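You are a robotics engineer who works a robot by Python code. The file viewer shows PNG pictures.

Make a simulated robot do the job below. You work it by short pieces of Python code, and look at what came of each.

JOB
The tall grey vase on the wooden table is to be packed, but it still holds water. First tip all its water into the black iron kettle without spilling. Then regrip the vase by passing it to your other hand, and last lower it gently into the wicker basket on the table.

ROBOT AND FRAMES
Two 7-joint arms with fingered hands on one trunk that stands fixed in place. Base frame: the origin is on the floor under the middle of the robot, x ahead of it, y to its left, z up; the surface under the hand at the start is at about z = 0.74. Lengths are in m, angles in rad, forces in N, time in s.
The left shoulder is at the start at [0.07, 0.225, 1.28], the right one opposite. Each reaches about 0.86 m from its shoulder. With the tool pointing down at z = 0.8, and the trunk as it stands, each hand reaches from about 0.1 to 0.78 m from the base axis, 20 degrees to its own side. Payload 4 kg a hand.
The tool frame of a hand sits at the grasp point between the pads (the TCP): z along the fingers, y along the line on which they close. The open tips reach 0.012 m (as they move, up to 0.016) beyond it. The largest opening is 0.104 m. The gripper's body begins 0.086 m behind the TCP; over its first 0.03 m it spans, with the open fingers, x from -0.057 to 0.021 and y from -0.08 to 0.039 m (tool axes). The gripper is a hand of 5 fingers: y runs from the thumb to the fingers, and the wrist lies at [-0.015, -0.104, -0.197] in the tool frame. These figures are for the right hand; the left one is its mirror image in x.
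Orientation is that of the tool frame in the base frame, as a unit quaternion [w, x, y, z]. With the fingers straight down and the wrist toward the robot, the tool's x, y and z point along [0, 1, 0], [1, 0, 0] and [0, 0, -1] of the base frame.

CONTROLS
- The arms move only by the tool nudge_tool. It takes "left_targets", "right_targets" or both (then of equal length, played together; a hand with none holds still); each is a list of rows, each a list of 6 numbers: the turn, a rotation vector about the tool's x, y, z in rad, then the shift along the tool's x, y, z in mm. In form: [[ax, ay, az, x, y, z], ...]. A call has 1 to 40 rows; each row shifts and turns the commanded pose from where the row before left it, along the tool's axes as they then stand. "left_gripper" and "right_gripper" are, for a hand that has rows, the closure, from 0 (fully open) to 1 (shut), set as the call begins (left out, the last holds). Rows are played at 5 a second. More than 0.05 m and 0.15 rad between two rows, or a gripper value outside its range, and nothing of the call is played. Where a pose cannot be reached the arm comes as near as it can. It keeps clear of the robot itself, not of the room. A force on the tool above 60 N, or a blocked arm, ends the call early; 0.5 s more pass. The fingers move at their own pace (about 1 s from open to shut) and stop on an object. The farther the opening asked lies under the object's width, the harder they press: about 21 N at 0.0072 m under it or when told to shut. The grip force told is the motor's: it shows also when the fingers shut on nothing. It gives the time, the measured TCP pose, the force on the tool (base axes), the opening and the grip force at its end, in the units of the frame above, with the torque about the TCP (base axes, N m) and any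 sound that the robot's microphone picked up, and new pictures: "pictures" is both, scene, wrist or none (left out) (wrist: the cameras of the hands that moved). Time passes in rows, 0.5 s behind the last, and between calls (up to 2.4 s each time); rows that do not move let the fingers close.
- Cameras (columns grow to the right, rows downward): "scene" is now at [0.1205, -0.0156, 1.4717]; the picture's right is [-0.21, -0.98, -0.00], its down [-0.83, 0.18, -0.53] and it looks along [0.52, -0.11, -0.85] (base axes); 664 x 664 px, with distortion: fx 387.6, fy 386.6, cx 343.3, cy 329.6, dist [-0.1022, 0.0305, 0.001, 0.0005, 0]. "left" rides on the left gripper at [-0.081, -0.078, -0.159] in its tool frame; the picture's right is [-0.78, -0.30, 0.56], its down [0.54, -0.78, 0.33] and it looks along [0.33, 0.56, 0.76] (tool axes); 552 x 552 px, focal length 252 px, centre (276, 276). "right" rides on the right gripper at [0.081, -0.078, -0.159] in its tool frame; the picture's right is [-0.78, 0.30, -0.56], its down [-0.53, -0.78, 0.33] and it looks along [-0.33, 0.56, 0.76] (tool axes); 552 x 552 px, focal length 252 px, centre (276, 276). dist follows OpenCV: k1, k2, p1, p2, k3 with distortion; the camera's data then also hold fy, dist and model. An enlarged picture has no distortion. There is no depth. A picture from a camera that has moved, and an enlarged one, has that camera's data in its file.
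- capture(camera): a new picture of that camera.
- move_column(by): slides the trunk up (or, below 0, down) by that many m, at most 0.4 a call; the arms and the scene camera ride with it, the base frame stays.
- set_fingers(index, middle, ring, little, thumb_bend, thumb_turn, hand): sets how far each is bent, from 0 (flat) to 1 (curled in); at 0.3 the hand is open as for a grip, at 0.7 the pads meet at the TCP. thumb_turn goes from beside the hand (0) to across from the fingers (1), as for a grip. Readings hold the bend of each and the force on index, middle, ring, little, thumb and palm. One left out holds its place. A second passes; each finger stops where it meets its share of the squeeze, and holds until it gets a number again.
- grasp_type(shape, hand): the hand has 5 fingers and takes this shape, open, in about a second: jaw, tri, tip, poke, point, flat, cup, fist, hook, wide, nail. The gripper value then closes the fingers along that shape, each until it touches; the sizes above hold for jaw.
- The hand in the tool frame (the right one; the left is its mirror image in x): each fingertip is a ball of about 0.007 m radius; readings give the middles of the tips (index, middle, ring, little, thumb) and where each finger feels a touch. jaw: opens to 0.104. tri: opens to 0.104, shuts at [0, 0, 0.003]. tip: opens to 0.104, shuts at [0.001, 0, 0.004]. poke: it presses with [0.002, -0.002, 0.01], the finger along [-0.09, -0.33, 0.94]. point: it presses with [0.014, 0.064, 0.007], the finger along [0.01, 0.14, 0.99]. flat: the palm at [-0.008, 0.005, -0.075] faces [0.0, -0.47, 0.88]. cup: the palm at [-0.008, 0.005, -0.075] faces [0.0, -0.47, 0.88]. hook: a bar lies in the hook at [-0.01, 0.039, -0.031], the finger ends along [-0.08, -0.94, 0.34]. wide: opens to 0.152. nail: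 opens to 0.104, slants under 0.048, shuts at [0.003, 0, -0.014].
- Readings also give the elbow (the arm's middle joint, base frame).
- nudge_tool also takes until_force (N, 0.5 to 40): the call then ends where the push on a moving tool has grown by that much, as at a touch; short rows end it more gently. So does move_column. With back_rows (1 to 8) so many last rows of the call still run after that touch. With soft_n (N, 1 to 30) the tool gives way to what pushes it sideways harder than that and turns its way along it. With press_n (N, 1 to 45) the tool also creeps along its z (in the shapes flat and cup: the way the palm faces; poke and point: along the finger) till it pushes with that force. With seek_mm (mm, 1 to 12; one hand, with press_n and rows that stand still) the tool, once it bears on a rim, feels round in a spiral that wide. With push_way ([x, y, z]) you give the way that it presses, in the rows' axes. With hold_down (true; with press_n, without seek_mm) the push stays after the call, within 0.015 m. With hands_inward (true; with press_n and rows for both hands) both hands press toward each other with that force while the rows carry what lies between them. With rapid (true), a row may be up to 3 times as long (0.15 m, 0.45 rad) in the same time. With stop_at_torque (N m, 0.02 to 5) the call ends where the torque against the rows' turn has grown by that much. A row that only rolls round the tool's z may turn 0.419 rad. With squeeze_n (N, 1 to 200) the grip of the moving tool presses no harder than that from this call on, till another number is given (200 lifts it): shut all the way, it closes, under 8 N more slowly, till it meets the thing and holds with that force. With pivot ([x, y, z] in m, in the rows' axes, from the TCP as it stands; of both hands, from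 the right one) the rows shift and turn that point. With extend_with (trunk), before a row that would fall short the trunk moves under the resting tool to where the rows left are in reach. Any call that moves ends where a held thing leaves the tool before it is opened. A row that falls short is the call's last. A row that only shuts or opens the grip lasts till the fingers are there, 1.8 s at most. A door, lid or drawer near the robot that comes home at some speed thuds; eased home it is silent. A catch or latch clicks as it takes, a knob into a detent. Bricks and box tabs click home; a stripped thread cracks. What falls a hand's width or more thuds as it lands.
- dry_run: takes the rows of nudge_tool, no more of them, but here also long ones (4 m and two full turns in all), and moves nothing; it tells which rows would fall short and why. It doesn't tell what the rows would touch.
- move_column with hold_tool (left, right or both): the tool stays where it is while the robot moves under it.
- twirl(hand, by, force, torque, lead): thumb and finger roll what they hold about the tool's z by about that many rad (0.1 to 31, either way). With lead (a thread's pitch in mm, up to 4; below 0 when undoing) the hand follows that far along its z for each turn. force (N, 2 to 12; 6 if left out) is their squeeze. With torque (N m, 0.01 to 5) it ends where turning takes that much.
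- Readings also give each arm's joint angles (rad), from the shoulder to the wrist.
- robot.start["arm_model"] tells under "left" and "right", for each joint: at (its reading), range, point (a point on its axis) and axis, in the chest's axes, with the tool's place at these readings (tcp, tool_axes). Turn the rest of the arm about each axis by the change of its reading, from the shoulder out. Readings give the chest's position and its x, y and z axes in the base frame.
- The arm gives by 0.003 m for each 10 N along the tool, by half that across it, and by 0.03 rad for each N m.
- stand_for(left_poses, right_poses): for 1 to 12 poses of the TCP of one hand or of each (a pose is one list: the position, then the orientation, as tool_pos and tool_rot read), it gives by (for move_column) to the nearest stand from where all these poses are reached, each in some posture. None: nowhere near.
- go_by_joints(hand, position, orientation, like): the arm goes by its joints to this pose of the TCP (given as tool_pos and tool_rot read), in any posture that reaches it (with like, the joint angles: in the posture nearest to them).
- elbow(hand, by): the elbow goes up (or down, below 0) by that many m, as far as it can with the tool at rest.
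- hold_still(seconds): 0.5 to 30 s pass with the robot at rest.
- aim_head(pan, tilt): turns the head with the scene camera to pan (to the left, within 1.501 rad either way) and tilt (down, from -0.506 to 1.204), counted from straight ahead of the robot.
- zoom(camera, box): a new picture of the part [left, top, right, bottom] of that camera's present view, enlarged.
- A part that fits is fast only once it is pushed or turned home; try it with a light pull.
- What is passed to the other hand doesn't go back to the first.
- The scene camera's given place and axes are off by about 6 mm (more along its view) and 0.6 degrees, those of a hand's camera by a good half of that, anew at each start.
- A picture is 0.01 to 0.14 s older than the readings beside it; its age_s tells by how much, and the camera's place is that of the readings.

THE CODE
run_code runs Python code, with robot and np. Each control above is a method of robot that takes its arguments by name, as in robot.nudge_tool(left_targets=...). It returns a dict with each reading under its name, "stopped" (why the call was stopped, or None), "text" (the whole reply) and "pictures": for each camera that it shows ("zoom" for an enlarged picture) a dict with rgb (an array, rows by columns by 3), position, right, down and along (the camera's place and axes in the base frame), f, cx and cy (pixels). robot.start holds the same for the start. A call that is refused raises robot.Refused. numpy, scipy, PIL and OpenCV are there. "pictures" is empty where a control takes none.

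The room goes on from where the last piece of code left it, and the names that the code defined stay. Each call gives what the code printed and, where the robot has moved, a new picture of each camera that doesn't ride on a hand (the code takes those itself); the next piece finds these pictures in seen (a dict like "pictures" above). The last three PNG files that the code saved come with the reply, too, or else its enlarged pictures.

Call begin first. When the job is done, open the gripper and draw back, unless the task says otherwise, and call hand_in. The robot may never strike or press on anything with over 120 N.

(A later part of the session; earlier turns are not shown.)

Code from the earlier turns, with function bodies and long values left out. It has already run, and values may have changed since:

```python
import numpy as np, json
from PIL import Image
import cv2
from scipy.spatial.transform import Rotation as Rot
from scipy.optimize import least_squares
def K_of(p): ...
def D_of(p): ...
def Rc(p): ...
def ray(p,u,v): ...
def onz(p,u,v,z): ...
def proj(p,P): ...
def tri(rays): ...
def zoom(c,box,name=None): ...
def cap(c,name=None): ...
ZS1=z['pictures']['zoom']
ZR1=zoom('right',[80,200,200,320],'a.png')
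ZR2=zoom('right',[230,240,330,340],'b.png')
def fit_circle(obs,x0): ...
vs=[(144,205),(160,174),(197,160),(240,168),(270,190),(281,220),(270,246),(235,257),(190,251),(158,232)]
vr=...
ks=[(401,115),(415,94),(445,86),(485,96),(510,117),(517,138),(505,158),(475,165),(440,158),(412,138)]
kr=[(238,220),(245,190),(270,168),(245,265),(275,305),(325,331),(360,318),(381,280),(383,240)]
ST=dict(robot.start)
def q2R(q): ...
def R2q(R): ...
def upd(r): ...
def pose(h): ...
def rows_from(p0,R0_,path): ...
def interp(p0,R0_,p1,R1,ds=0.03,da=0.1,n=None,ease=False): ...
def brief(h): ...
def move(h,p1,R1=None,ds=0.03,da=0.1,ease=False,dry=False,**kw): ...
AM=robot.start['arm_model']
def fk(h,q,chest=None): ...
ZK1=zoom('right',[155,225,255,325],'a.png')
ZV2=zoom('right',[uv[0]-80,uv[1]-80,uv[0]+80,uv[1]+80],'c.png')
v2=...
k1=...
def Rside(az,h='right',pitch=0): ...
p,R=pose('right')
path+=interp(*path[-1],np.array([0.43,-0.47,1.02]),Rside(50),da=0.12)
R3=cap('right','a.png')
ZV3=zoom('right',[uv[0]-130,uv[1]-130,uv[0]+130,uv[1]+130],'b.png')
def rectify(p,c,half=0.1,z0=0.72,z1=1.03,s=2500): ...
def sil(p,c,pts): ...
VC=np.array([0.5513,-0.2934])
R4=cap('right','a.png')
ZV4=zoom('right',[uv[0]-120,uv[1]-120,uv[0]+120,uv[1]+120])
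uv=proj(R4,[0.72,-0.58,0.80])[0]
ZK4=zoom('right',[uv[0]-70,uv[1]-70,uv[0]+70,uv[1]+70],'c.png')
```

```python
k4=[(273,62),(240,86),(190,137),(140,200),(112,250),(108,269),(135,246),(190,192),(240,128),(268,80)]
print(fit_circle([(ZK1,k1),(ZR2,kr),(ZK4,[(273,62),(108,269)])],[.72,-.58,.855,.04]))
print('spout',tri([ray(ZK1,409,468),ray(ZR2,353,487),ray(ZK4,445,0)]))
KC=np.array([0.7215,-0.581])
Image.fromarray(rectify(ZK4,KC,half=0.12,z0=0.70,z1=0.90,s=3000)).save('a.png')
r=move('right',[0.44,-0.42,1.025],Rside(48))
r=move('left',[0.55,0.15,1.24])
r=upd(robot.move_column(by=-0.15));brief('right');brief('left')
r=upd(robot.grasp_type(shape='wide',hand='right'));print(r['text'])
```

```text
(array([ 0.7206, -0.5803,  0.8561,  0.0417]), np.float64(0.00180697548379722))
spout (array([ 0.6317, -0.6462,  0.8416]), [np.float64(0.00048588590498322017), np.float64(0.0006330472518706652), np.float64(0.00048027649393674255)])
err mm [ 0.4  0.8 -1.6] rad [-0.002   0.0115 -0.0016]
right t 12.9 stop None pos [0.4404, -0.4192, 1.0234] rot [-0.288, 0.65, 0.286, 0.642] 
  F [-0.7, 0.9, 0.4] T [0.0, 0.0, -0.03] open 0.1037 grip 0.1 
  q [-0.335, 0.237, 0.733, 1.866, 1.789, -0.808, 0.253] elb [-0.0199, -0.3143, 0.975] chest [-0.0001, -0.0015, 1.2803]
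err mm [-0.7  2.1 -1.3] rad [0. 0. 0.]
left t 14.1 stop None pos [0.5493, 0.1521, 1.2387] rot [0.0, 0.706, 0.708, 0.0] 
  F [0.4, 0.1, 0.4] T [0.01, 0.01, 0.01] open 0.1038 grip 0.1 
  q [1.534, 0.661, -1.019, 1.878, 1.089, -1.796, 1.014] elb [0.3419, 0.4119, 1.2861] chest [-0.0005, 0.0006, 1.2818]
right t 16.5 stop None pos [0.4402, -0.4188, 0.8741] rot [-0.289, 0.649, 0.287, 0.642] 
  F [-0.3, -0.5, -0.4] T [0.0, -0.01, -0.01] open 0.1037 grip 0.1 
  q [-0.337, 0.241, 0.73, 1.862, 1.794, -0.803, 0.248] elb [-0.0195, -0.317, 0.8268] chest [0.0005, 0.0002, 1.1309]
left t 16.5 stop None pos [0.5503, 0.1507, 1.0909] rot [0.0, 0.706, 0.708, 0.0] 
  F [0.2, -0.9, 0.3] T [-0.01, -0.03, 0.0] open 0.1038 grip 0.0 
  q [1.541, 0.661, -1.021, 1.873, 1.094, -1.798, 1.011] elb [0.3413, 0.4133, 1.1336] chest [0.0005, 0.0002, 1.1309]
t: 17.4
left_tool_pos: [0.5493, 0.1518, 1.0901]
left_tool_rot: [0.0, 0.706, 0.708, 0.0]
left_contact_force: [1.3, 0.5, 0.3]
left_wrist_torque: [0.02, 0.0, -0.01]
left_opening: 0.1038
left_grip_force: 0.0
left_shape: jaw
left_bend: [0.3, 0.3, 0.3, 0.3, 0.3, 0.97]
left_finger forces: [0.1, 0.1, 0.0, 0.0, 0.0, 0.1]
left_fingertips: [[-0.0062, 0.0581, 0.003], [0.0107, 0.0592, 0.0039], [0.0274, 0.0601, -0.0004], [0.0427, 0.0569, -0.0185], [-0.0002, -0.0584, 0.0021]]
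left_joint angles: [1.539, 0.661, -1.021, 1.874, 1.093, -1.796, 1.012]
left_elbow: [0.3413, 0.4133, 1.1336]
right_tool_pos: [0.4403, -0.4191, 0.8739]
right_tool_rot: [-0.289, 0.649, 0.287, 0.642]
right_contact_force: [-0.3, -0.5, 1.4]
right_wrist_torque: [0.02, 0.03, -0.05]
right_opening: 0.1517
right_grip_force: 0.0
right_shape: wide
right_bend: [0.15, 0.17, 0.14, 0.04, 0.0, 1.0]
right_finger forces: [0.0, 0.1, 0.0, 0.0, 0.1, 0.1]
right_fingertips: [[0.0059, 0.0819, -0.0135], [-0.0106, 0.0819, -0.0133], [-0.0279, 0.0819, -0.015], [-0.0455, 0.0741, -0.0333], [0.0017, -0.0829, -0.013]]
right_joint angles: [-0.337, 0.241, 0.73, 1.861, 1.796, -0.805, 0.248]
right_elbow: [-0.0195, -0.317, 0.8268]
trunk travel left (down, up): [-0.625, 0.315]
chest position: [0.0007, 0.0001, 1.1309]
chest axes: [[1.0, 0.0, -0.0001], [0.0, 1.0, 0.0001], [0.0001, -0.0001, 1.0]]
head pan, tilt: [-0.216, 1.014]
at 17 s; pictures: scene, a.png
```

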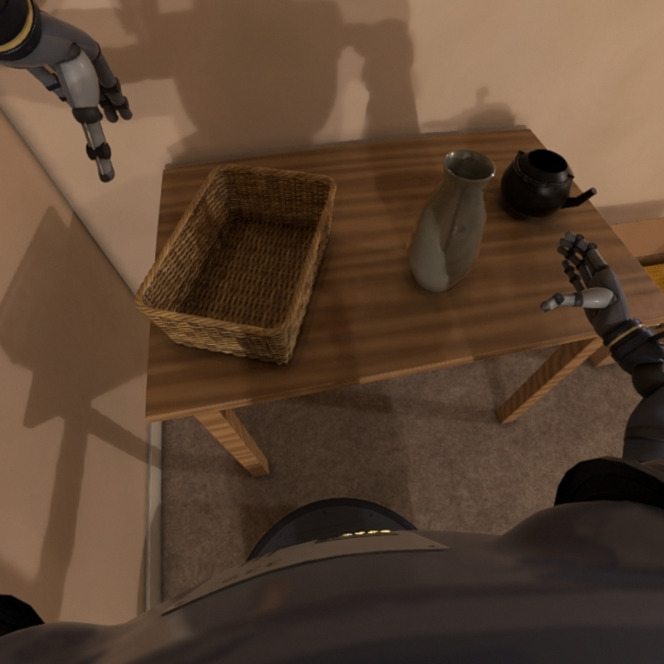

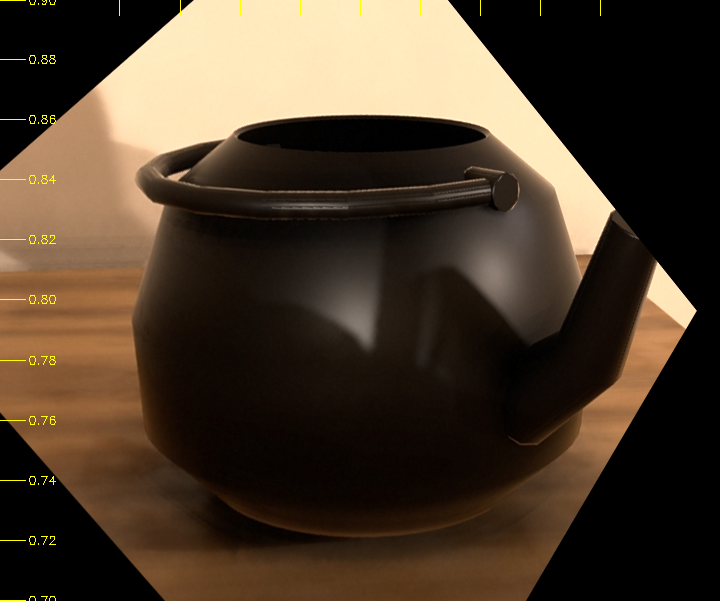

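```python
KC=np.array([0.721,-0.5805]);KZ=0.855
def pourR(psi,th,beta=-37):
    # th: tilt (deg) toward azimuth psi; tool direction g=(0,cos b,sin b) goes down
    R0_=Rside(psi+90-beta)
    a=np.radians(psi);d=np.array([np.cos(a),np.sin(a),0]);ax=np.cross([0,0,1.],d)
    return Rot.from_rotvec(ax*np.radians(th)).as_matrix()@R0_
def lip_tool(c,H,beta=-37,r=0.0365):
    b=np.radians(beta);return np.array([H,c[0]+r*np.cos(b),c[1]+r*np.sin(b)])
def ik(h,p,R,q0,w=0.02):
    lo,hi=np.array(AM[h]['range']).T
    def res(q):
        pp,RR,_=fk(h,q);return np.r_[(pp-p)*10,Rot.from_matrix(RR@R.T).as_rotvec(),w*(q-q0)]
    s=least_squares(res,np.clip(q0,lo+1e-3,hi-1e-3),bounds=(lo,hi));return s.x,np.linalg.norm(s.fun[:6])
print(pourR(-90,0)@np.array([0,.8,-.6]),pourR(-90,90)@np.array([0,.8,-.6]))
lt=lip_tool((0,-0.012),0.117)
for psi in (-80,-100):
    q=np.array(ST['right_joint angles']);print(psi)
    a=np.radians(psi);d=np.array([np.cos(a),np.sin(a),0])
    for th,hz in [(0,1.06),(30,1.02),(50,0.96),(70,0.90),(90,0.88),(110,0.88),(130,0.88)]:
        R=pourR(psi,th);L=np.r_[KC,hz]-0.012*d;p=L-R@lt
        q,e=ik('right',p,R,q);print(th,p,q.round(2),round(e,3),fk('right',q)[2][[3,5]].round(2).tolist())
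r=upd(robot.hold_still(seconds=3));print(r['right_contact_force'],r['right_wrist_torque'])
```

```text
[ 0.0023 -1.      0.    ] [ 0.0023 -0.     -1.    ]
-80
0 [ 0.7208 -0.524   0.943 ] [ 0.72  0.55  0.42  0.75  1.62 -0.84  0.06] 0.002 [[0.27, -0.4, 0.93], [0.51, -0.6, 0.93]]
30 [ 0.7116 -0.4721  0.9405] [ 0.53  0.43  0.41  1.06  1.54 -0.74  0.74] 0.001 [[0.24, -0.37, 0.88], [0.5, -0.53, 0.91]]
50 [ 0.7079 -0.4511  0.9183] [ 0.46  0.35  0.42  1.13  1.53 -0.7   1.06] 0.0 [[0.22, -0.35, 0.86], [0.49, -0.5, 0.88]]
70 [ 0.7067 -0.444   0.9011] [ 0.43  0.3   0.43  1.15  1.53 -0.68  1.37] 0.0 [[0.22, -0.33, 0.85], [0.49, -0.48, 0.86]]
90 [ 0.708  -0.4518  0.9237] [ 0.43  0.3   0.42  1.24  1.43 -0.68  1.85] 0.001 [[0.22, -0.33, 0.85], [0.49, -0.48, 0.89]]
110 [ 0.7119 -0.4735  0.9611] [ 0.47  0.32  0.44  1.31  1.29 -0.74  2.36] 0.001 [[0.23, -0.34, 0.86], [0.49, -0.49, 0.93]]
130 [ 0.7177 -0.5064  0.9887] [ 0.55  0.36  0.48  1.29  1.23 -0.82  2.78] 0.0 [[0.25, -0.35, 0.88], [0.49, -0.51, 0.97]]
-100
0 [ 0.7401 -0.5273  0.943 ] [ 0.61  0.37  0.47  1.05  1.19 -0.45  0.42] 0.001 [[0.26, -0.35, 0.89], [0.52, -0.52, 0.93]]
30 [ 0.7493 -0.4754  0.9405] [ 0.63  0.14  0.63  1.14  0.99 -0.49  0.88] 0.001 [[0.28, -0.28, 0.88], [0.53, -0.46, 0.91]]
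50 [ 0.753  -0.4544  0.9183] [ 0.65  0.03  0.71  1.12  1.04 -0.47  1.04] 0.0 [[0.28, -0.25, 0.88], [0.53, -0.43, 0.88]]
70 [ 0.7542 -0.4473  0.9011] [ 0.67 -0.04  0.8   1.09  1.09 -0.48  1.22] 0.0 [[0.29, -0.22, 0.88], [0.54, -0.41, 0.86]]
90 [ 0.7528 -0.4551  0.9237] [ 0.74 -0.12  0.92  1.17  0.9  -0.57  1.61] 0.001 [[0.3, -0.2, 0.9], [0.54, -0.4, 0.89]]
110 [ 0.749  -0.4768  0.9611] [ 0.86 -0.18  1.06  1.26  0.69 -0.7   2.03] 0.001 [[0.33, -0.18, 0.93], [0.54, -0.41, 0.93]]
130 [ 0.7432 -0.5098  0.9887] [ 0.99 -0.17  1.18  1.31  0.55 -0.82  2.38] 0.0 [[0.35, -0.19, 0.96], [0.53, -0.44, 0.97]]
[0.6, 0.6, 0.0] [-0.01, 0.01, 0.0]
at 20 s; pictures: scene
```

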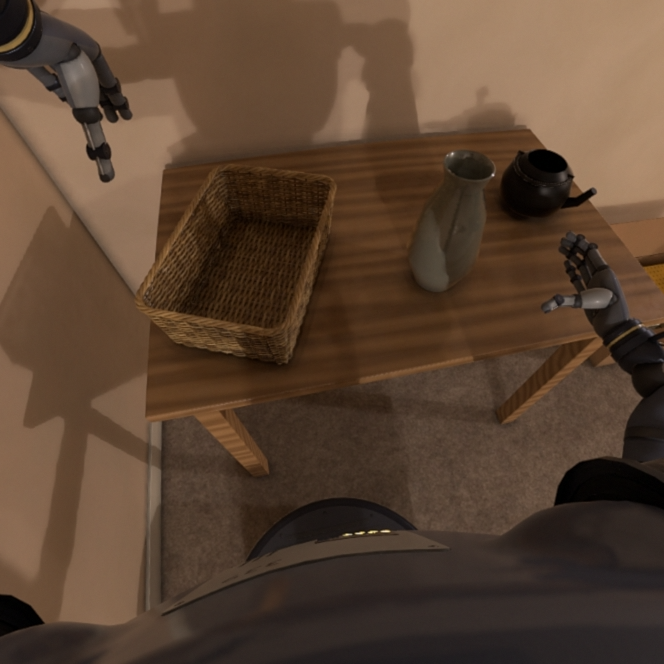

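```python
Rg=Rside(48);zd=Rg[:,2]
G=np.r_[VC,0.872]
r=move('right',G-0.075*zd,Rg,ds=0.015,ease=True)
r=move('right',G-0.03*zd,Rg,ds=0.008,ease=True,until_force=4)
print(ST['right_finger forces'])
R5=cap('right','a.png')
S=cap('scene');uv=proj(S,G)[0]
zs=zoom('scene',[uv[0]-90,uv[1]-90,uv[0]+130,uv[1]+130],'b.png')
```

```text
err mm [-1.2152  0.0359  0.7   ] rad [-0.0032  0.0001  0.0016]
right t 22.8 stop None pos [0.4999, -0.3491, 0.8727] rot [-0.287, 0.646, 0.289, 0.645] 
  F [0.4, 0.0, 0.7] T [0.01, 0.02, -0.03] open 0.152 grip 0.1 
  q [-0.262, 0.239, 0.476, 1.902, 1.606, -0.581, 0.349] elb [0.0047, -0.3077, 0.8174] chest [-0.0003, -0.0004, 1.1291]
err mm [ 0.4739 -0.2057 -0.3   ] rad [ 0.0056 -0.0022  0.0029]
right t 25.2 stop None pos [0.5317, -0.3159, 0.8717] rot [-0.29, 0.644, 0.287, 0.647] 
  F [0.2, 0.9, 0.1] T [-0.01, -0.03, 0.03] open 0.152 grip 0.1 
  q [-0.185, 0.215, 0.372, 1.883, 1.471, -0.515, 0.424] elb [0.0292, -0.3024, 0.8097] chest [-0.0002, -0.0003, 1.1291]
[0.0, 0.0, 0.0, 0.1, 0.1, 0.1]
at 25 s; pictures: scene, a.png, b.png
```

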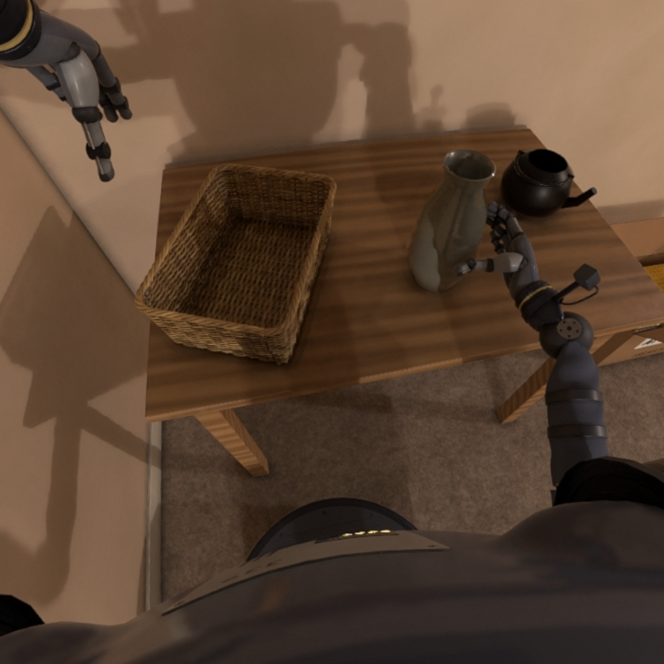

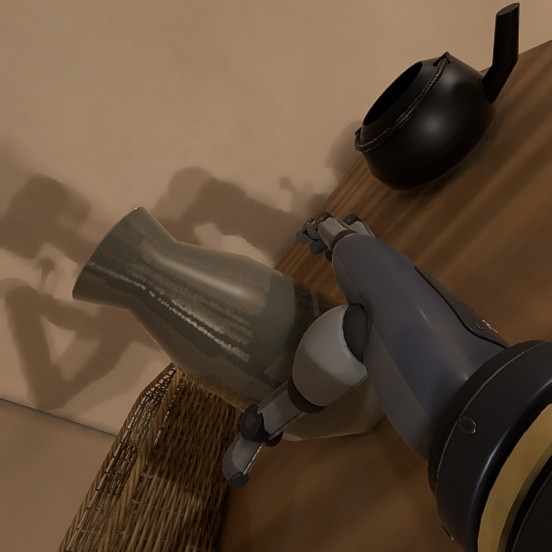

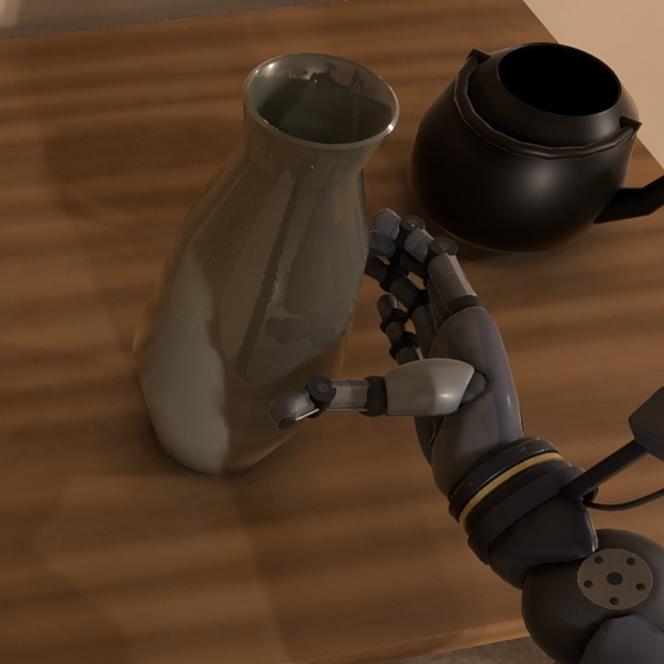

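```python
def vase_in_tool(h,c):
    p,R=pose(h);return R.T@(np.r_[c,p[2]]-p)
r=upd(robot.nudge_tool(right_targets=[[0,0,0,0,0,4]]*4));print(vase_in_tool('right',VC),ST['right_finger forces'])
for i in range(14):
    if max(ST['right_finger forces'])>0.35: break
    r=upd(robot.nudge_tool(right_targets=[[0,0,0,0,0,2]]))
    print(vase_in_tool('right',VC),ST['right_finger forces'],ST['right_contact_force'])
print(r['text'])
R6=cap('right','a.png')
zs=zoom('scene',[uv[0]-90,uv[1]-90,uv[0]+130,uv[1]+130],'b.png')
```

```text
[-0.0001 -0.0011  0.0132] [0.1, 0.0, 0.1, 0.0, 0.0, 0.0]
[-0.0001 -0.0006  0.0107] [0.0, 0.0, 0.0, 0.0, 0.0, 0.0] [-0.1, 0.2, -0.1]
[-0.0001 -0.0015  0.0093] [0.0, 0.0, 0.1, 0.0, 0.0, 0.0] [0.1, 0.3, 0.5]
[-0.      0.0007  0.0076] [0.0, 0.0, 0.1, 0.0, 0.0, 0.0] [0.8, -0.2, 0.0]
[-0.     -0.0004  0.005 ] [0.0, 0.0, 0.0, 0.0, 0.0, 0.1] [0.3, -1.0, -0.1]
[-0.     -0.0003  0.005 ] [0.0, 0.1, 0.1, 0.0, 0.1, 0.0] [-0.1, -0.4, -0.2]
[ 0.     -0.0001 -0.0002] [0.0, 0.1, 0.0, 0.0, 0.1, 0.0] [-1.0, 0.8, 0.8]
[ 0.     -0.0001 -0.0005] [0.0, 0.0, 0.1, 0.0, 0.0, 0.0] [-0.2, 0.5, 0.2]
[ 0.     -0.0008 -0.0026] [0.0, 0.1, 0.0, 0.0, 0.0, 0.0] [-0.7, 0.3, -0.7]
[ 0.      0.0002 -0.004 ] [0.0, 0.0, 0.0, 0.0, 0.0, 0.0] [-0.3, 0.1, -0.6]
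[ 0.     -0.0013 -0.0047] [0.0, 0.0, 0.1, 0.0, 0.0, 0.1] [0.2, 0.1, 0.5]
[ 0.    -0.001 -0.008] [0.0, 0.1, 0.1, 0.2, 0.3, 0.0] [-0.5, -0.6, -0.1]
[ 0.0001 -0.0008 -0.0096] [0.0, 0.0, 0.0, 0.1, 1.8, 0.0] [-2.3, -1.5, -0.2]
t: 33.0
left_tool_pos: [0.549, 0.1516, 1.09]
left_tool_rot: [0.0, 0.706, 0.708, 0.0]
left_contact_force: [0.4, -0.3, 0.0]
left_wrist_torque: [-0.02, 0.0, 0.01]
left_opening: 0.1038
left_grip_force: 0.1
left_shape: jaw
left_bend: [0.3, 0.3, 0.3, 0.3, 0.3, 0.97]
left_finger forces: [0.1, 0.1, 0.0, 0.0, 0.1, 0.0]
left_fingertips: [[-0.0062, 0.0581, 0.003], [0.0107, 0.0592, 0.0039], [0.0274, 0.0601, -0.0004], [0.0427, 0.0569, -0.0185], [-0.0002, -0.0584, 0.0021]]
left_joint angles: [1.539, 0.661, -1.021, 1.874, 1.094, -1.798, 1.012]
left_elbow: [0.3403, 0.4168, 1.1339]
right_tool_pos: [0.5583, -0.2868, 0.8719]
right_tool_rot: [-0.29, 0.644, 0.287, 0.647]
right_contact_force: [-2.3, -1.5, -0.2]
right_wrist_torque: [-0.03, 0.0, 0.07]
right_opening: 0.152
right_grip_force: 0.1
right_shape: wide
right_bend: [0.14, 0.16, 0.12, 0.0, 0.0, 1.0]
right_finger forces: [0.0, 0.0, 0.0, 0.1, 1.8, 0.0]
right_fingertips: [[0.0063, 0.0813, -0.0151], [-0.0109, 0.0837, -0.0143], [-0.0284, 0.0841, -0.0163], [-0.0457, 0.0781, -0.0392], [0.0003, -0.0848, -0.0158]]
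right_touch: [-, -, -, -, [-0.006, -0.037, -0.0455]]
right_joint angles: [-0.122, 0.204, 0.276, 1.861, 1.335, -0.452, 0.52]
right_elbow: [0.0512, -0.2998, 0.807]
right joints allow a turn about the tool's z of: [2.618, 0.0]
trunk travel left (down, up): [-0.625, 0.315]
chest position: [-0.0005, -0.0005, 1.1291]
chest axes: [[1.0, -0.0002, 0.0001], [0.0002, 1.0, 0.0002], [-0.0001, -0.0002, 1.0]]
head pan, tilt: [-0.216, 1.014]
at 33 s; pictures: scene, a.png, b.png
```

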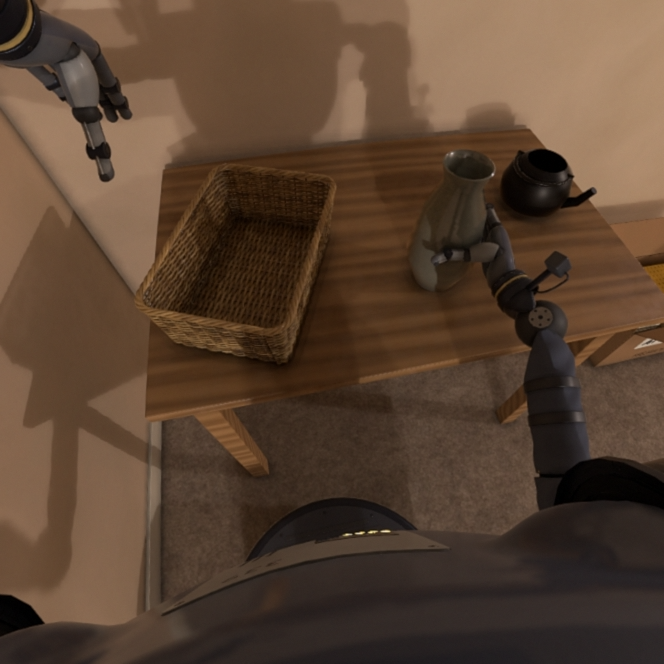

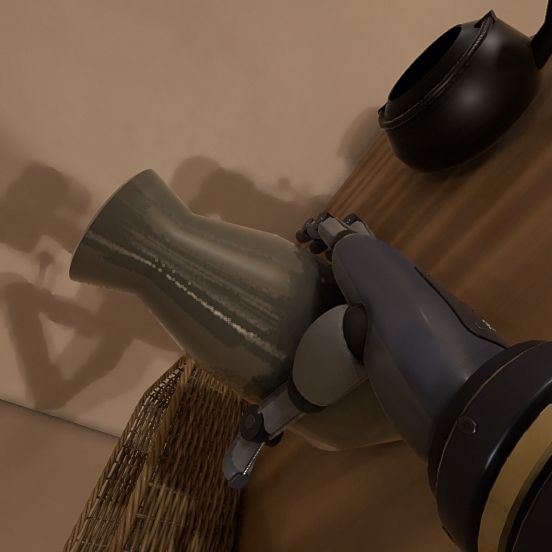

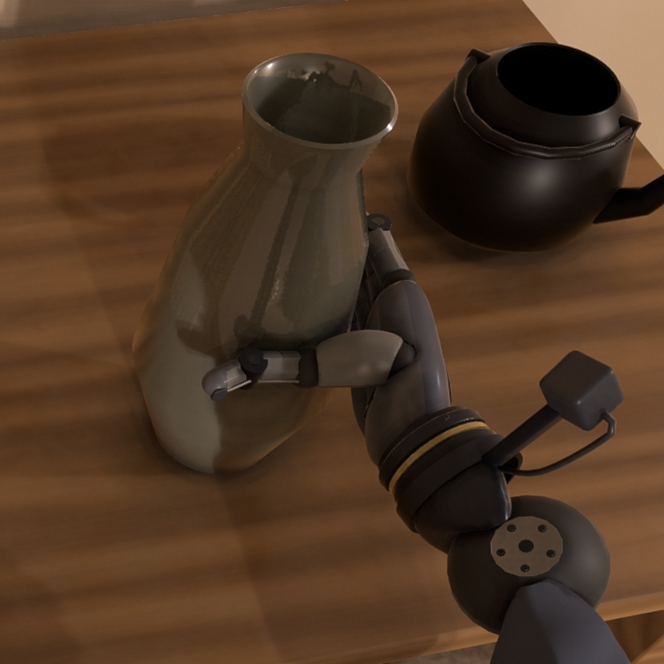

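```python
def hand(h):
    print({k[len(h)+1:]:v for k,v in ST.items() if k in [h+'_'+x for x in('opening','grip_force','bend','finger forces','fingertips','contact_force','wrist_torque')]})
    print([l for l in ST['text'].split('\n') if l.startswith(h+'_touch') or 'sound' in l or 'heard' in l])
r=upd(robot.nudge_tool(right_targets=[[0,0,0,0,-3,0]]));hand('right')
r=upd(robot.nudge_tool(right_targets=[[0]*6]*3,right_gripper=1.0,squeeze_n=6));hand('right')
r=upd(robot.nudge_tool(right_targets=[[0]*6]*6,right_gripper=1.0,squeeze_n=200));print(r['text'])
R7=cap('right','a.png')
zs=zoom('scene',[uv[0]-90,uv[1]-90,uv[0]+130,uv[1]+130],'b.png')
```

```text
{'contact_force': [0.3, -3.0, 0.7], 'wrist_torque': [-0.14, -0.03, 0.07], 'opening': 0.152, 'grip_force': 0.2, 'bend': [0.14, 0.16, 0.12, 0.0, 0.0, 1.0], 'finger forces': [0.0, 0.0, 0.0, 2.0, 0.0, 0.0], 'fingertips': [[0.0063, 0.0813, -0.0151], [-0.0109, 0.0837, -0.0143], [-0.0284, 0.0841, -0.0163], [-0.0458, 0.0774, -0.0389], [-0.0007, -0.0843, -0.0155]]}
['right_touch: [-, -, -, [-0.0482, 0.0341, -0.0629], -]']
{'contact_force': [0.2, -1.4, -0.1], 'wrist_torque': [-0.1, 0.01, 0.01], 'opening': 0.136, 'grip_force': 0.1, 'bend': [0.25, 0.25, 0.23, 0.0, 0.0, 1.0], 'finger forces': [0.3, 0.0, 1.1, 0.8, 1.2, 0.1], 'fingertips': [[0.0062, 0.0679, -0.0044], [-0.0104, 0.0693, -0.0019], [-0.0274, 0.0708, -0.0059], [-0.0455, 0.0774, -0.0375], [0.0, -0.0802, -0.0114]]}
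['right_touch: [-, -, [-0.0289, 0.064, -0.0178], [-0.0493, 0.036, -0.0628], [-0.0053, -0.0369, -0.0449]]']
t: 36.3
left_tool_pos: [0.5493, 0.1515, 1.0899]
left_tool_rot: [0.0, 0.706, 0.708, 0.0]
left_contact_force: [-0.7, 0.6, -0.6]
left_mean force: [-0.21, -0.07, -0.09]
left_wrist_torque: [-0.02, 0.02, 0.01]
left_opening: 0.1038
left_grip_force: 0.1
left_shape: jaw
left_bend: [0.3, 0.3, 0.3, 0.3, 0.3, 0.97]
left_finger forces: [0.0, 0.0, 0.0, 0.0, 0.0, 0.0]
left_fingertips: [[-0.0062, 0.0581, 0.003], [0.0107, 0.0592, 0.0039], [0.0274, 0.0601, -0.0004], [0.0427, 0.0569, -0.0185], [-0.0002, -0.0584, 0.0021]]
left_joint angles: [1.539, 0.661, -1.021, 1.874, 1.093, -1.798, 1.012]
left_elbow: [0.3416, 0.4137, 1.1327]
right_tool_pos: [0.5568, -0.2864, 0.8728]
right_tool_rot: [-0.289, 0.644, 0.288, 0.647]
right_contact_force: [0.2, -3.0, 1.5]
right_mean force: [0.26, -3.13, 1.03]
right_wrist_torque: [-0.02, -0.02, -0.01]
right_opening: 0.1327
right_grip_force: 5.2
right_shape: wide
right_bend: [0.27, 0.27, 0.25, 0.0, 0.0, 1.0]
right_finger forces: [2.8, 1.1, 1.4, 0.0, 2.7, 0.0]
right_fingertips: [[0.0064, 0.0659, -0.0018], [-0.0104, 0.0649, -0.0006], [-0.0276, 0.0675, -0.0046], [-0.0455, 0.0774, -0.0375], [-0.0004, -0.0793, -0.011]]
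right_touch: [[0.0062, 0.0564, -0.016], [-0.0127, 0.0589, 0.0001], [-0.0288, 0.0619, -0.0132], -, [-0.0057, -0.037, -0.0461]]
right_joint angles: [-0.136, 0.227, 0.255, 1.868, 1.333, -0.421, 0.539]
right_elbow: [0.0458, -0.305, 0.8085]
right joints allow a turn about the tool's z of: [2.618, 0.0]
trunk travel left (down, up): [-0.625, 0.315]
chest position: [-0.0003, -0.0007, 1.1293]
chest axes: [[1.0, 0.0, -0.0001], [0.0, 1.0, 0.0004], [0.0001, -0.0004, 1.0]]
head pan, tilt: [-0.216, 1.014]
at 36 s; pictures: scene, a.png, b.png
```

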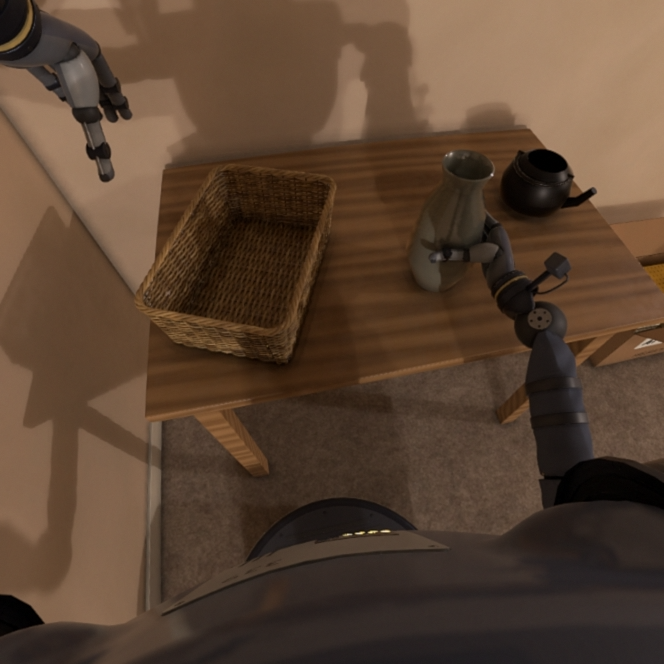

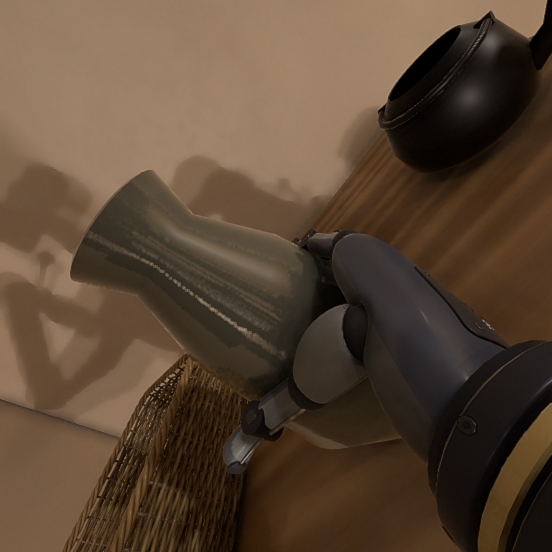

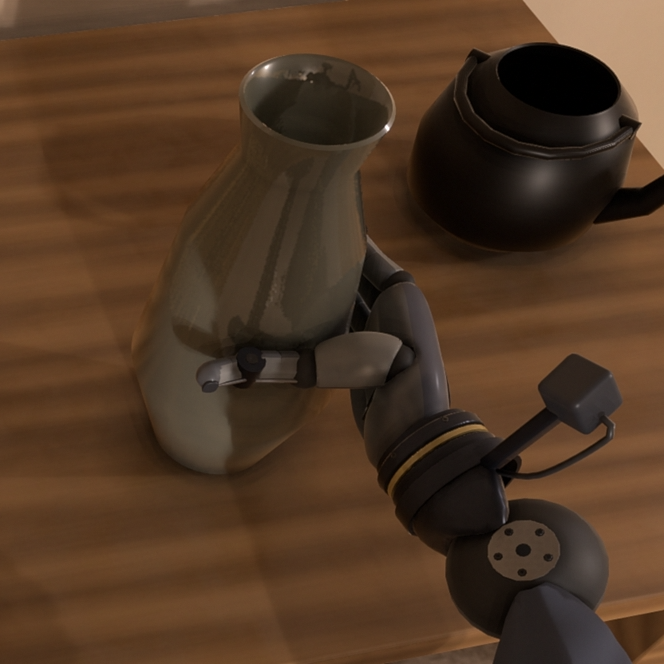

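```python
r=upd(robot.nudge_tool(right_targets=[[0]*6]*3,right_gripper=0.0));hand('right')
print(vase_in_tool('right',VC))
r=upd(robot.nudge_tool(right_targets=[[0,0,0,0,0,-5],[0,0,0,6,-1,-5],[0,0,0,7,-1,0]]));hand('right')
print(vase_in_tool('right',VC))
r=upd(robot.nudge_tool(right_targets=[[0]*6]*6,right_gripper=1.0,squeeze_n=5));hand('right')
r=upd(robot.nudge_tool(right_targets=[[0]*6]*6,right_gripper=1.0,squeeze_n=200));hand('right');brief('right')
R7=cap('right','a.png')
zs=zoom('scene',[uv[0]-90,uv[1]-90,uv[0]+130,uv[1]+130],'b.png')
```

```text
{'contact_force': [-0.7, 0.0, 0.4], 'wrist_torque': [-0.07, 0.04, 0.04], 'opening': 0.152, 'grip_force': 0.0, 'bend': [0.14, 0.16, 0.13, 0.02, 0.0, 1.0], 'finger forces': [0.1, 0.0, 0.0, 0.9, 0.5, 0.1], 'fingertips': [[0.0058, 0.083, -0.0144], [-0.0112, 0.0832, -0.0129], [-0.0268, 0.0838, -0.017], [-0.0447, 0.0757, -0.0365], [0.0002, -0.0834, -0.0149]]}
['right_touch: [-, -, -, [-0.049, 0.035, -0.0625], [-0.006, -0.0377, -0.0449]]']
[ 0.      0.0015 -0.0114]
{'contact_force': [0.4, 1.1, 0.1], 'wrist_torque': [0.01, 0.0, 0.02], 'opening': 0.152, 'grip_force': 0.1, 'bend': [0.14, 0.16, 0.13, 0.0, 0.0, 1.0], 'finger forces': [0.0, 0.0, 0.1, 0.1, 0.1, 0.0], 'fingertips': [[0.0058, 0.083, -0.0144], [-0.0112, 0.0832, -0.0129], [-0.0268, 0.0838, -0.017], [-0.0461, 0.0772, -0.038], [0.0002, -0.0834, -0.0149]]}
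[]
[ 0.      0.0035 -0.0002]
{'contact_force': [-1.6, -2.1, 0.6], 'wrist_torque': [-0.03, -0.03, -0.02], 'opening': 0.1075, 'grip_force': 4.7, 'bend': [0.28, 0.26, 0.24, 0.15, 0.33, 0.98], 'finger forces': [1.6, 2.1, 0.4, 0.7, 4.9, 0.0], 'fingertips': [[0.0058, 0.0652, -0.0009], [-0.0111, 0.0664, -0.0003], [-0.027, 0.0687, -0.0056], [-0.0424, 0.0688, -0.0275], [0.0001, -0.055, 0.0034]]}
['right_touch: [[0.0063, 0.0586, -0.0066], [-0.0118, 0.0616, 0.0006], [-0.0276, 0.0634, -0.0079], [-0.0441, 0.0531, -0.0344], [0.0, -0.0461, -0.0109]]']
{'contact_force': [-0.6, -2.1, 1.3], 'wrist_torque': [-0.11, -0.05, -0.04], 'opening': 0.1125, 'grip_force': 21.5, 'bend': [0.29, 0.27, 0.24, 0.15, 0.06, 0.98], 'finger forces': [10.0, 6.7, 2.9, 1.2, 20.8, 0.1], 'fingertips': [[0.0065, 0.064, -0.0015], [-0.0107, 0.0648, -0.0001], [-0.028, 0.0684, -0.0047], [-0.0442, 0.0689, -0.027], [0.0001, -0.0516, 0.0033]]}
['right_touch: [[0.0053, 0.058, -0.0062], [-0.012, 0.0615, 0.0002], [-0.0282, 0.063, -0.006], [-0.0456, 0.0533, -0.0339], [-0.0004, -0.0449, -0.0118]]']
right t 43.7 stop None pos [0.5481, -0.2898, 0.8852] rot [-0.286, 0.645, 0.288, 0.648] 
  F [-0.6, -2.1, 1.3] T [-0.11, -0.05, -0.04] open 0.1125 grip 21.5 
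  q [-0.155, 0.234, 0.279, 1.916, 1.292, -0.44, 0.6] elb [0.0385, -0.3098, 0.8117] chest [-0.0006, -0.0006, 1.1293]
at 44 s; pictures: scene, a.png, b.png
```

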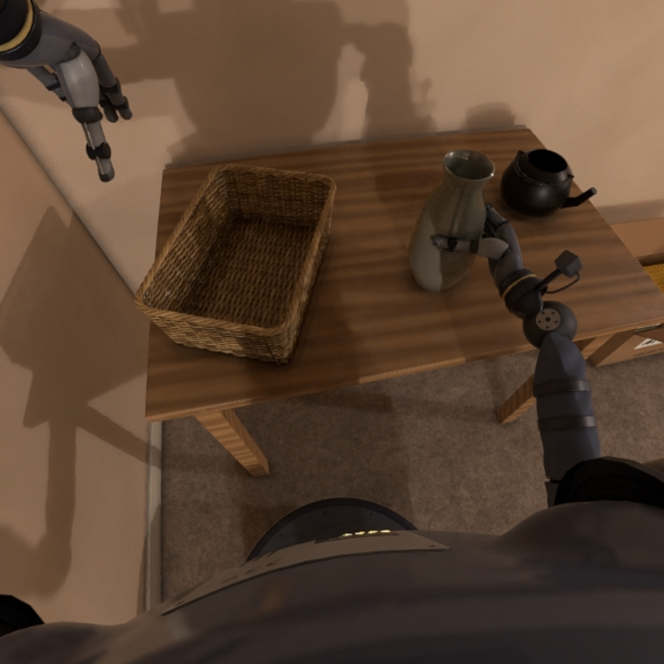

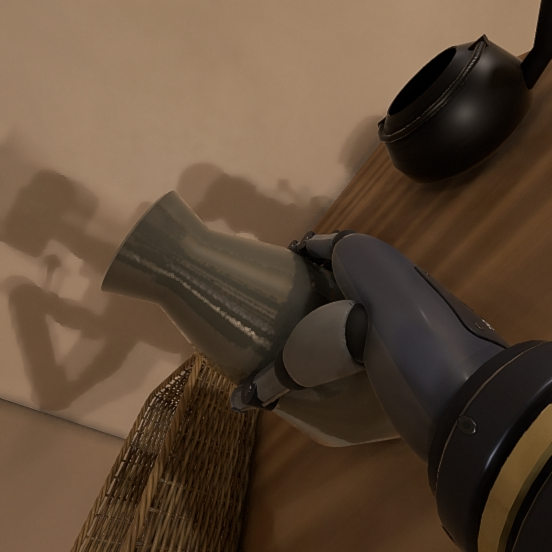

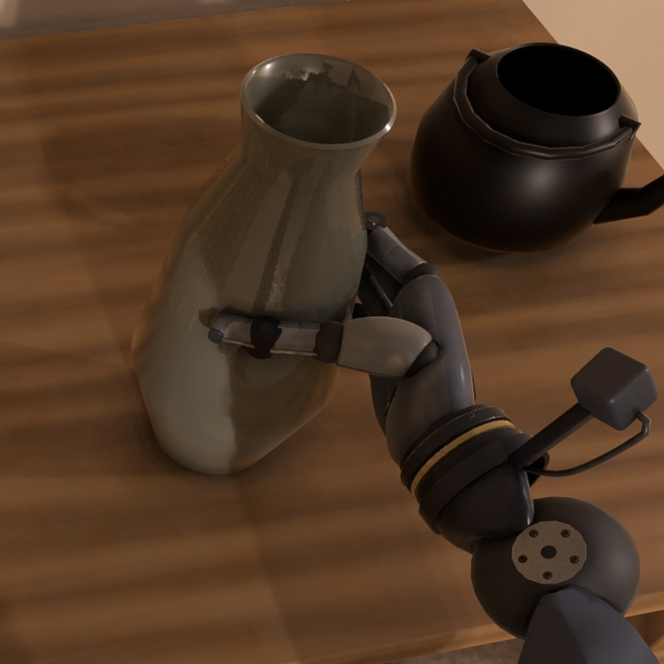

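```python
ZA=zoom('right',[80,160,280,360])
r=upd(robot.nudge_tool(right_targets=[[0,0,0,2,0,0]]*6+[[0]*6]*3));hand('right');brief('right');print(ST['right_mean force'])
ZB=zoom('right',[80,160,280,360])
r=upd(robot.hold_still(seconds=4));hand('right');print(r['text'])
ZC=zoom('right',[80,160,280,360])
Image.fromarray(np.hstack([ZA['rgb'],ZB['rgb'],ZC['rgb']])).save('a.png')
zs=zoom('scene',[uv[0]-90,uv[1]-90,uv[0]+130,uv[1]+130],'b.png')
```

```text
{'contact_force': [0.3, 0.3, -8.4], 'wrist_torque': [0.05, 0.03, -0.01], 'opening': 0.112, 'grip_force': 21.5, 'bend': [0.29, 0.27, 0.26, 0.2, 0.09, 0.98], 'finger forces': [8.6, 7.2, 2.8, 2.1, 19.9, 0.0], 'fingertips': [[0.0049, 0.0625, 0.0004], [-0.0126, 0.0637, 0.001], [-0.0283, 0.0671, -0.0046], [-0.0438, 0.065, -0.0251], [0.0004, -0.0506, 0.0042]]}
['right_touch: [[0.0045, 0.057, -0.0017], [-0.0129, 0.0601, -0.0006], [-0.0284, 0.0619, -0.0047], [-0.0457, 0.0522, -0.0343], [-0.0001, -0.0451, -0.0113]]']
right t 46.2 stop None pos [0.5489, -0.2895, 0.898] rot [-0.289, 0.645, 0.287, 0.647] 
  F [0.3, 0.3, -8.4] T [0.05, 0.03, -0.01] open 0.112 grip 21.5 
  q [-0.147, 0.225, 0.295, 1.953, 1.216, -0.476, 0.684] elb [0.041, -0.3026, 0.8092] chest [0.0017, 0.0008, 1.13]
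[0.02, 0.16, -8.89]
{'contact_force': [-0.9, -0.4, -0.1], 'wrist_torque': [-0.06, -0.08, -0.01], 'opening': 0.1036, 'grip_force': 20.9, 'bend': [0.31, 0.29, 0.28, 0.3, 0.33, 0.98], 'finger forces': [7.2, 6.1, 1.4, 0.7, 15.4, 0.0], 'fingertips': [[0.006, 0.0601, 0.0014], [-0.0113, 0.0623, 0.0016], [-0.0271, 0.0618, -0.0019], [-0.043, 0.0577, -0.0198], [0.0007, -0.0488, 0.004]]}
['right_touch: [[0.006, 0.0564, 0.0018], [-0.0104, 0.0572, 0.0029], [-0.0268, 0.0564, -0.0008], [-0.043, 0.054, -0.0172], [-0.0013, -0.0439, -0.0026]]']
t: 50.2
left_tool_pos: [0.5506, 0.1508, 1.089]
left_tool_rot: [0.0, 0.706, 0.708, 0.0]
left_contact_force: [-0.4, -0.3, -0.2]
left_mean force: [0.03, 0.01, -0.08]
left_wrist_torque: [-0.01, 0.01, -0.01]
left_opening: 0.1038
left_grip_force: 0.0
left_shape: jaw
left_bend: [0.3, 0.3, 0.3, 0.3, 0.3, 0.97]
left_finger forces: [0.0, 0.0, 0.0, 0.1, 0.0, 0.0]
left_fingertips: [[-0.0062, 0.0581, 0.003], [0.0107, 0.0592, 0.0039], [0.0274, 0.0601, -0.0004], [0.0427, 0.0569, -0.0185], [-0.0002, -0.0584, 0.0021]]
left_joint angles: [1.539, 0.661, -1.021, 1.874, 1.093, -1.798, 1.012]
left_elbow: [0.34, 0.415, 1.1298]
right_tool_pos: [0.548, -0.2906, 0.8989]
right_tool_rot: [-0.287, 0.645, 0.288, 0.647]
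right_contact_force: [-0.9, -0.4, -0.1]
right_mean force: [-0.72, 0.04, -3.93]
right_wrist_torque: [-0.06, -0.08, -0.01]
right_opening: 0.1036
right_grip_force: 20.9
right_shape: wide
right_bend: [0.31, 0.29, 0.28, 0.3, 0.33, 0.98]
right_finger forces: [7.2, 6.1, 1.4, 0.7, 15.4, 0.0]
right_fingertips: [[0.006, 0.0601, 0.0014], [-0.0113, 0.0623, 0.0016], [-0.0271, 0.0618, -0.0019], [-0.043, 0.0577, -0.0198], [0.0007, -0.0488, 0.004]]
right_touch: [[0.006, 0.0564, 0.0018], [-0.0104, 0.0572, 0.0029], [-0.0268, 0.0564, -0.0008], [-0.043, 0.054, -0.0172], [-0.0013, -0.0439, -0.0026]]
right_joint angles: [-0.147, 0.227, 0.297, 1.958, 1.215, -0.476, 0.684]
right_elbow: [0.041, -0.3026, 0.8092]
trunk travel left (down, up): [-0.625, 0.315]
chest position: [0.0001, 0.0003, 1.1314]
chest axes: [[1.0, 0.0, -0.0001], [0.0, 1.0, 0.0001], [0.0001, -0.0001, 1.0]]
head pan, tilt: [-0.216, 1.014]
at 50 s; pictures: scene, a.png, b.png
```

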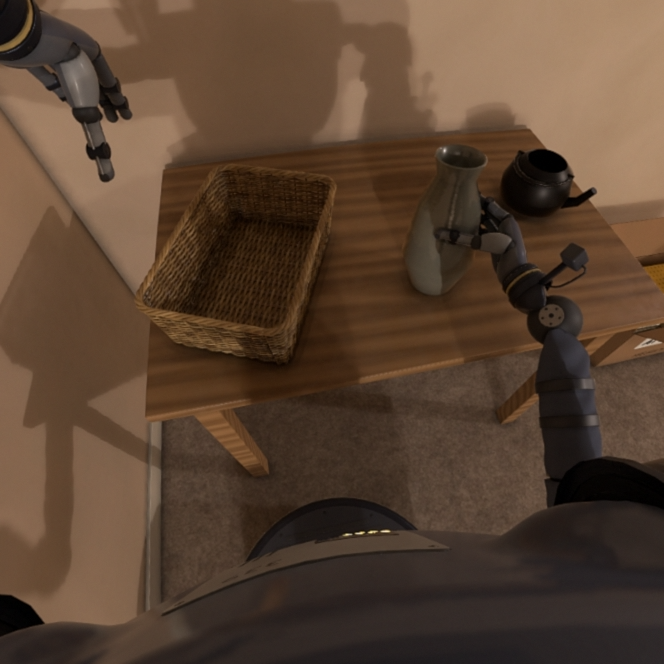

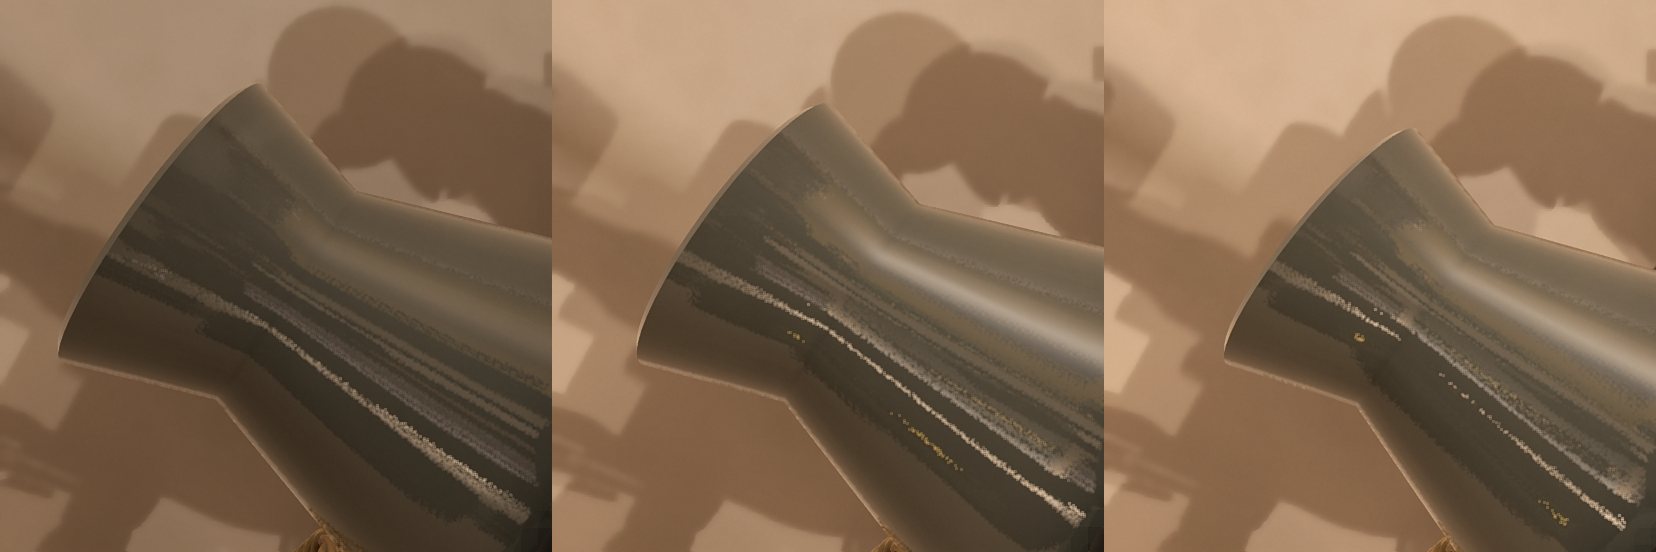

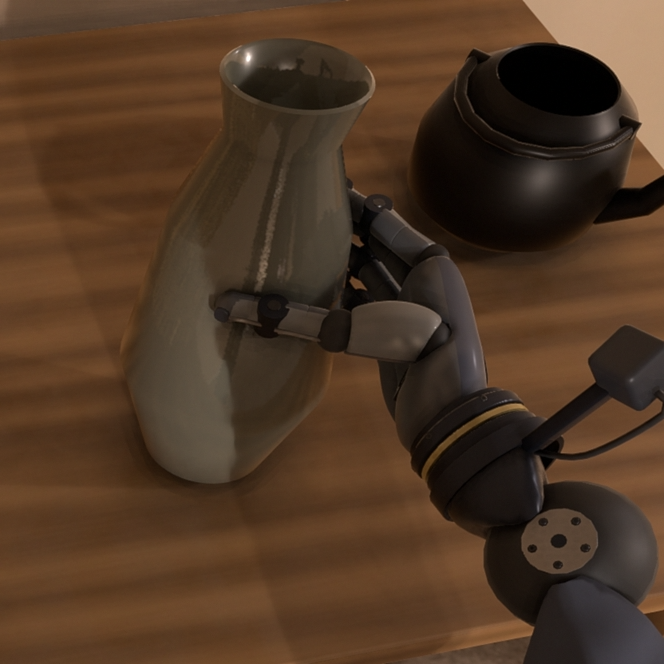

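```python
r=upd(robot.nudge_tool(right_targets=[[0]*6]*4,right_gripper=1.0,squeeze_n=6));hand('right')
r=upd(robot.nudge_tool(right_targets=[[0]*6]*4,right_gripper=1.0,squeeze_n=2));hand('right')
for g in (0.26,0.2,0.12,0.0):
    r=upd(robot.nudge_tool(right_targets=[[0]*6]*3,right_gripper=g));hand('right')
R8=cap('right','a.png')
zs=zoom('scene',[uv[0]-90,uv[1]-90,uv[0]+130,uv[1]+130],'b.png')
```

```text
{'contact_force': [-1.5, -0.5, 0.4], 'wrist_torque': [-0.15, -0.09, -0.03], 'opening': 0.1046, 'grip_force': 6.4, 'bend': [0.31, 0.29, 0.29, 0.31, 0.34, 0.98], 'finger forces': [0.1, 1.2, 0.6, 2.5, 3.6, 0.0], 'fingertips': [[0.0061, 0.06, -0.0001], [-0.0122, 0.0612, 0.0014], [-0.0271, 0.0607, -0.0008], [-0.0433, 0.057, -0.0191], [-0.0002, -0.0504, 0.0038]]}
['right_touch: [-, [-0.012, 0.0549, 0.0034], [-0.0281, 0.0555, -0.0002], [-0.044, 0.0536, -0.0169], [-0.0014, -0.0453, -0.0012]]']
{'contact_force': [-1.2, -0.6, 0.4], 'wrist_torque': [-0.03, 0.02, 0.02], 'opening': 0.105, 'grip_force': 2.2, 'bend': [0.29, 0.28, 0.29, 0.3, 0.05, 0.96], 'finger forces': [0.0, 0.0, 0.0, 1.3, 2.3, 0.0], 'fingertips': [[0.0058, 0.0624, 0.0006], [-0.0111, 0.0632, 0.0018], [-0.0265, 0.0625, -0.0001], [-0.0433, 0.057, -0.0191], [0.0001, -0.054, 0.0037]]}
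['right_touch: [-, -, -, [-0.0441, 0.0518, -0.0165], [0.0002, -0.0433, -0.0082]]']
{'contact_force': [-1.3, 1.1, -1.0], 'wrist_torque': [-0.01, 0.0, 0.01], 'opening': 0.1127, 'grip_force': 0.0, 'bend': [0.28, 0.28, 0.28, 0.26, 0.38, 0.97], 'finger forces': [0.1, 0.1, 0.0, 0.0, 1.7, 0.0], 'fingertips': [[0.006, 0.0624, 0.0012], [-0.0111, 0.0632, 0.0018], [-0.0281, 0.0624, -0.0021], [-0.0428, 0.0613, -0.0221], [0.0011, -0.0651, -0.0008]]}
['right_touch: [-, -, -, -, [-0.0016, -0.0577, -0.0027]]']
{'contact_force': [-0.3, -0.6, 0.4], 'wrist_torque': [0.03, 0.03, -0.01], 'opening': 0.1232, 'grip_force': 0.2, 'bend': [0.26, 0.25, 0.24, 0.2, 0.0, 1.0], 'finger forces': [0.0, 0.1, 0.0, 0.0, 0.0, 0.0], 'fingertips': [[0.0056, 0.0672, -0.0022], [-0.0111, 0.0683, -0.0003], [-0.0282, 0.0673, -0.0046], [-0.0434, 0.0654, -0.0245], [-0.0003, -0.0676, -0.0038]]}
[]
{'contact_force': [1.3, -0.2, 0.3], 'wrist_torque': [-0.03, 0.0, 0.03], 'opening': 0.1333, 'grip_force': 0.0, 'bend': [0.22, 0.22, 0.2, 0.12, 0.0, 1.0], 'finger forces': [0.1, 0.0, 0.0, 0.1, 0.0, 0.1], 'fingertips': [[0.006, 0.0733, -0.006], [-0.0106, 0.0732, -0.0052], [-0.0277, 0.074, -0.0092], [-0.0429, 0.0698, -0.03], [-0.0003, -0.0749, -0.0073]]}
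[]
{'contact_force': [-0.4, 0.5, -0.4], 'wrist_torque': [0.0, 0.01, -0.02], 'opening': 0.1517, 'grip_force': 0.0, 'bend': [0.14, 0.16, 0.13, 0.0, 0.0, 1.0], 'finger forces': [0.1, 0.0, 0.0, 0.0, 0.0, 0.1], 'fingertips': [[0.0063, 0.083, -0.015], [-0.0118, 0.0827, -0.0137], [-0.0284, 0.0839, -0.0163], [-0.0454, 0.0761, -0.0358], [-0.0007, -0.0836, -0.0151]]}
[]
at 58 s; pictures: scene, a.png, b.png
```

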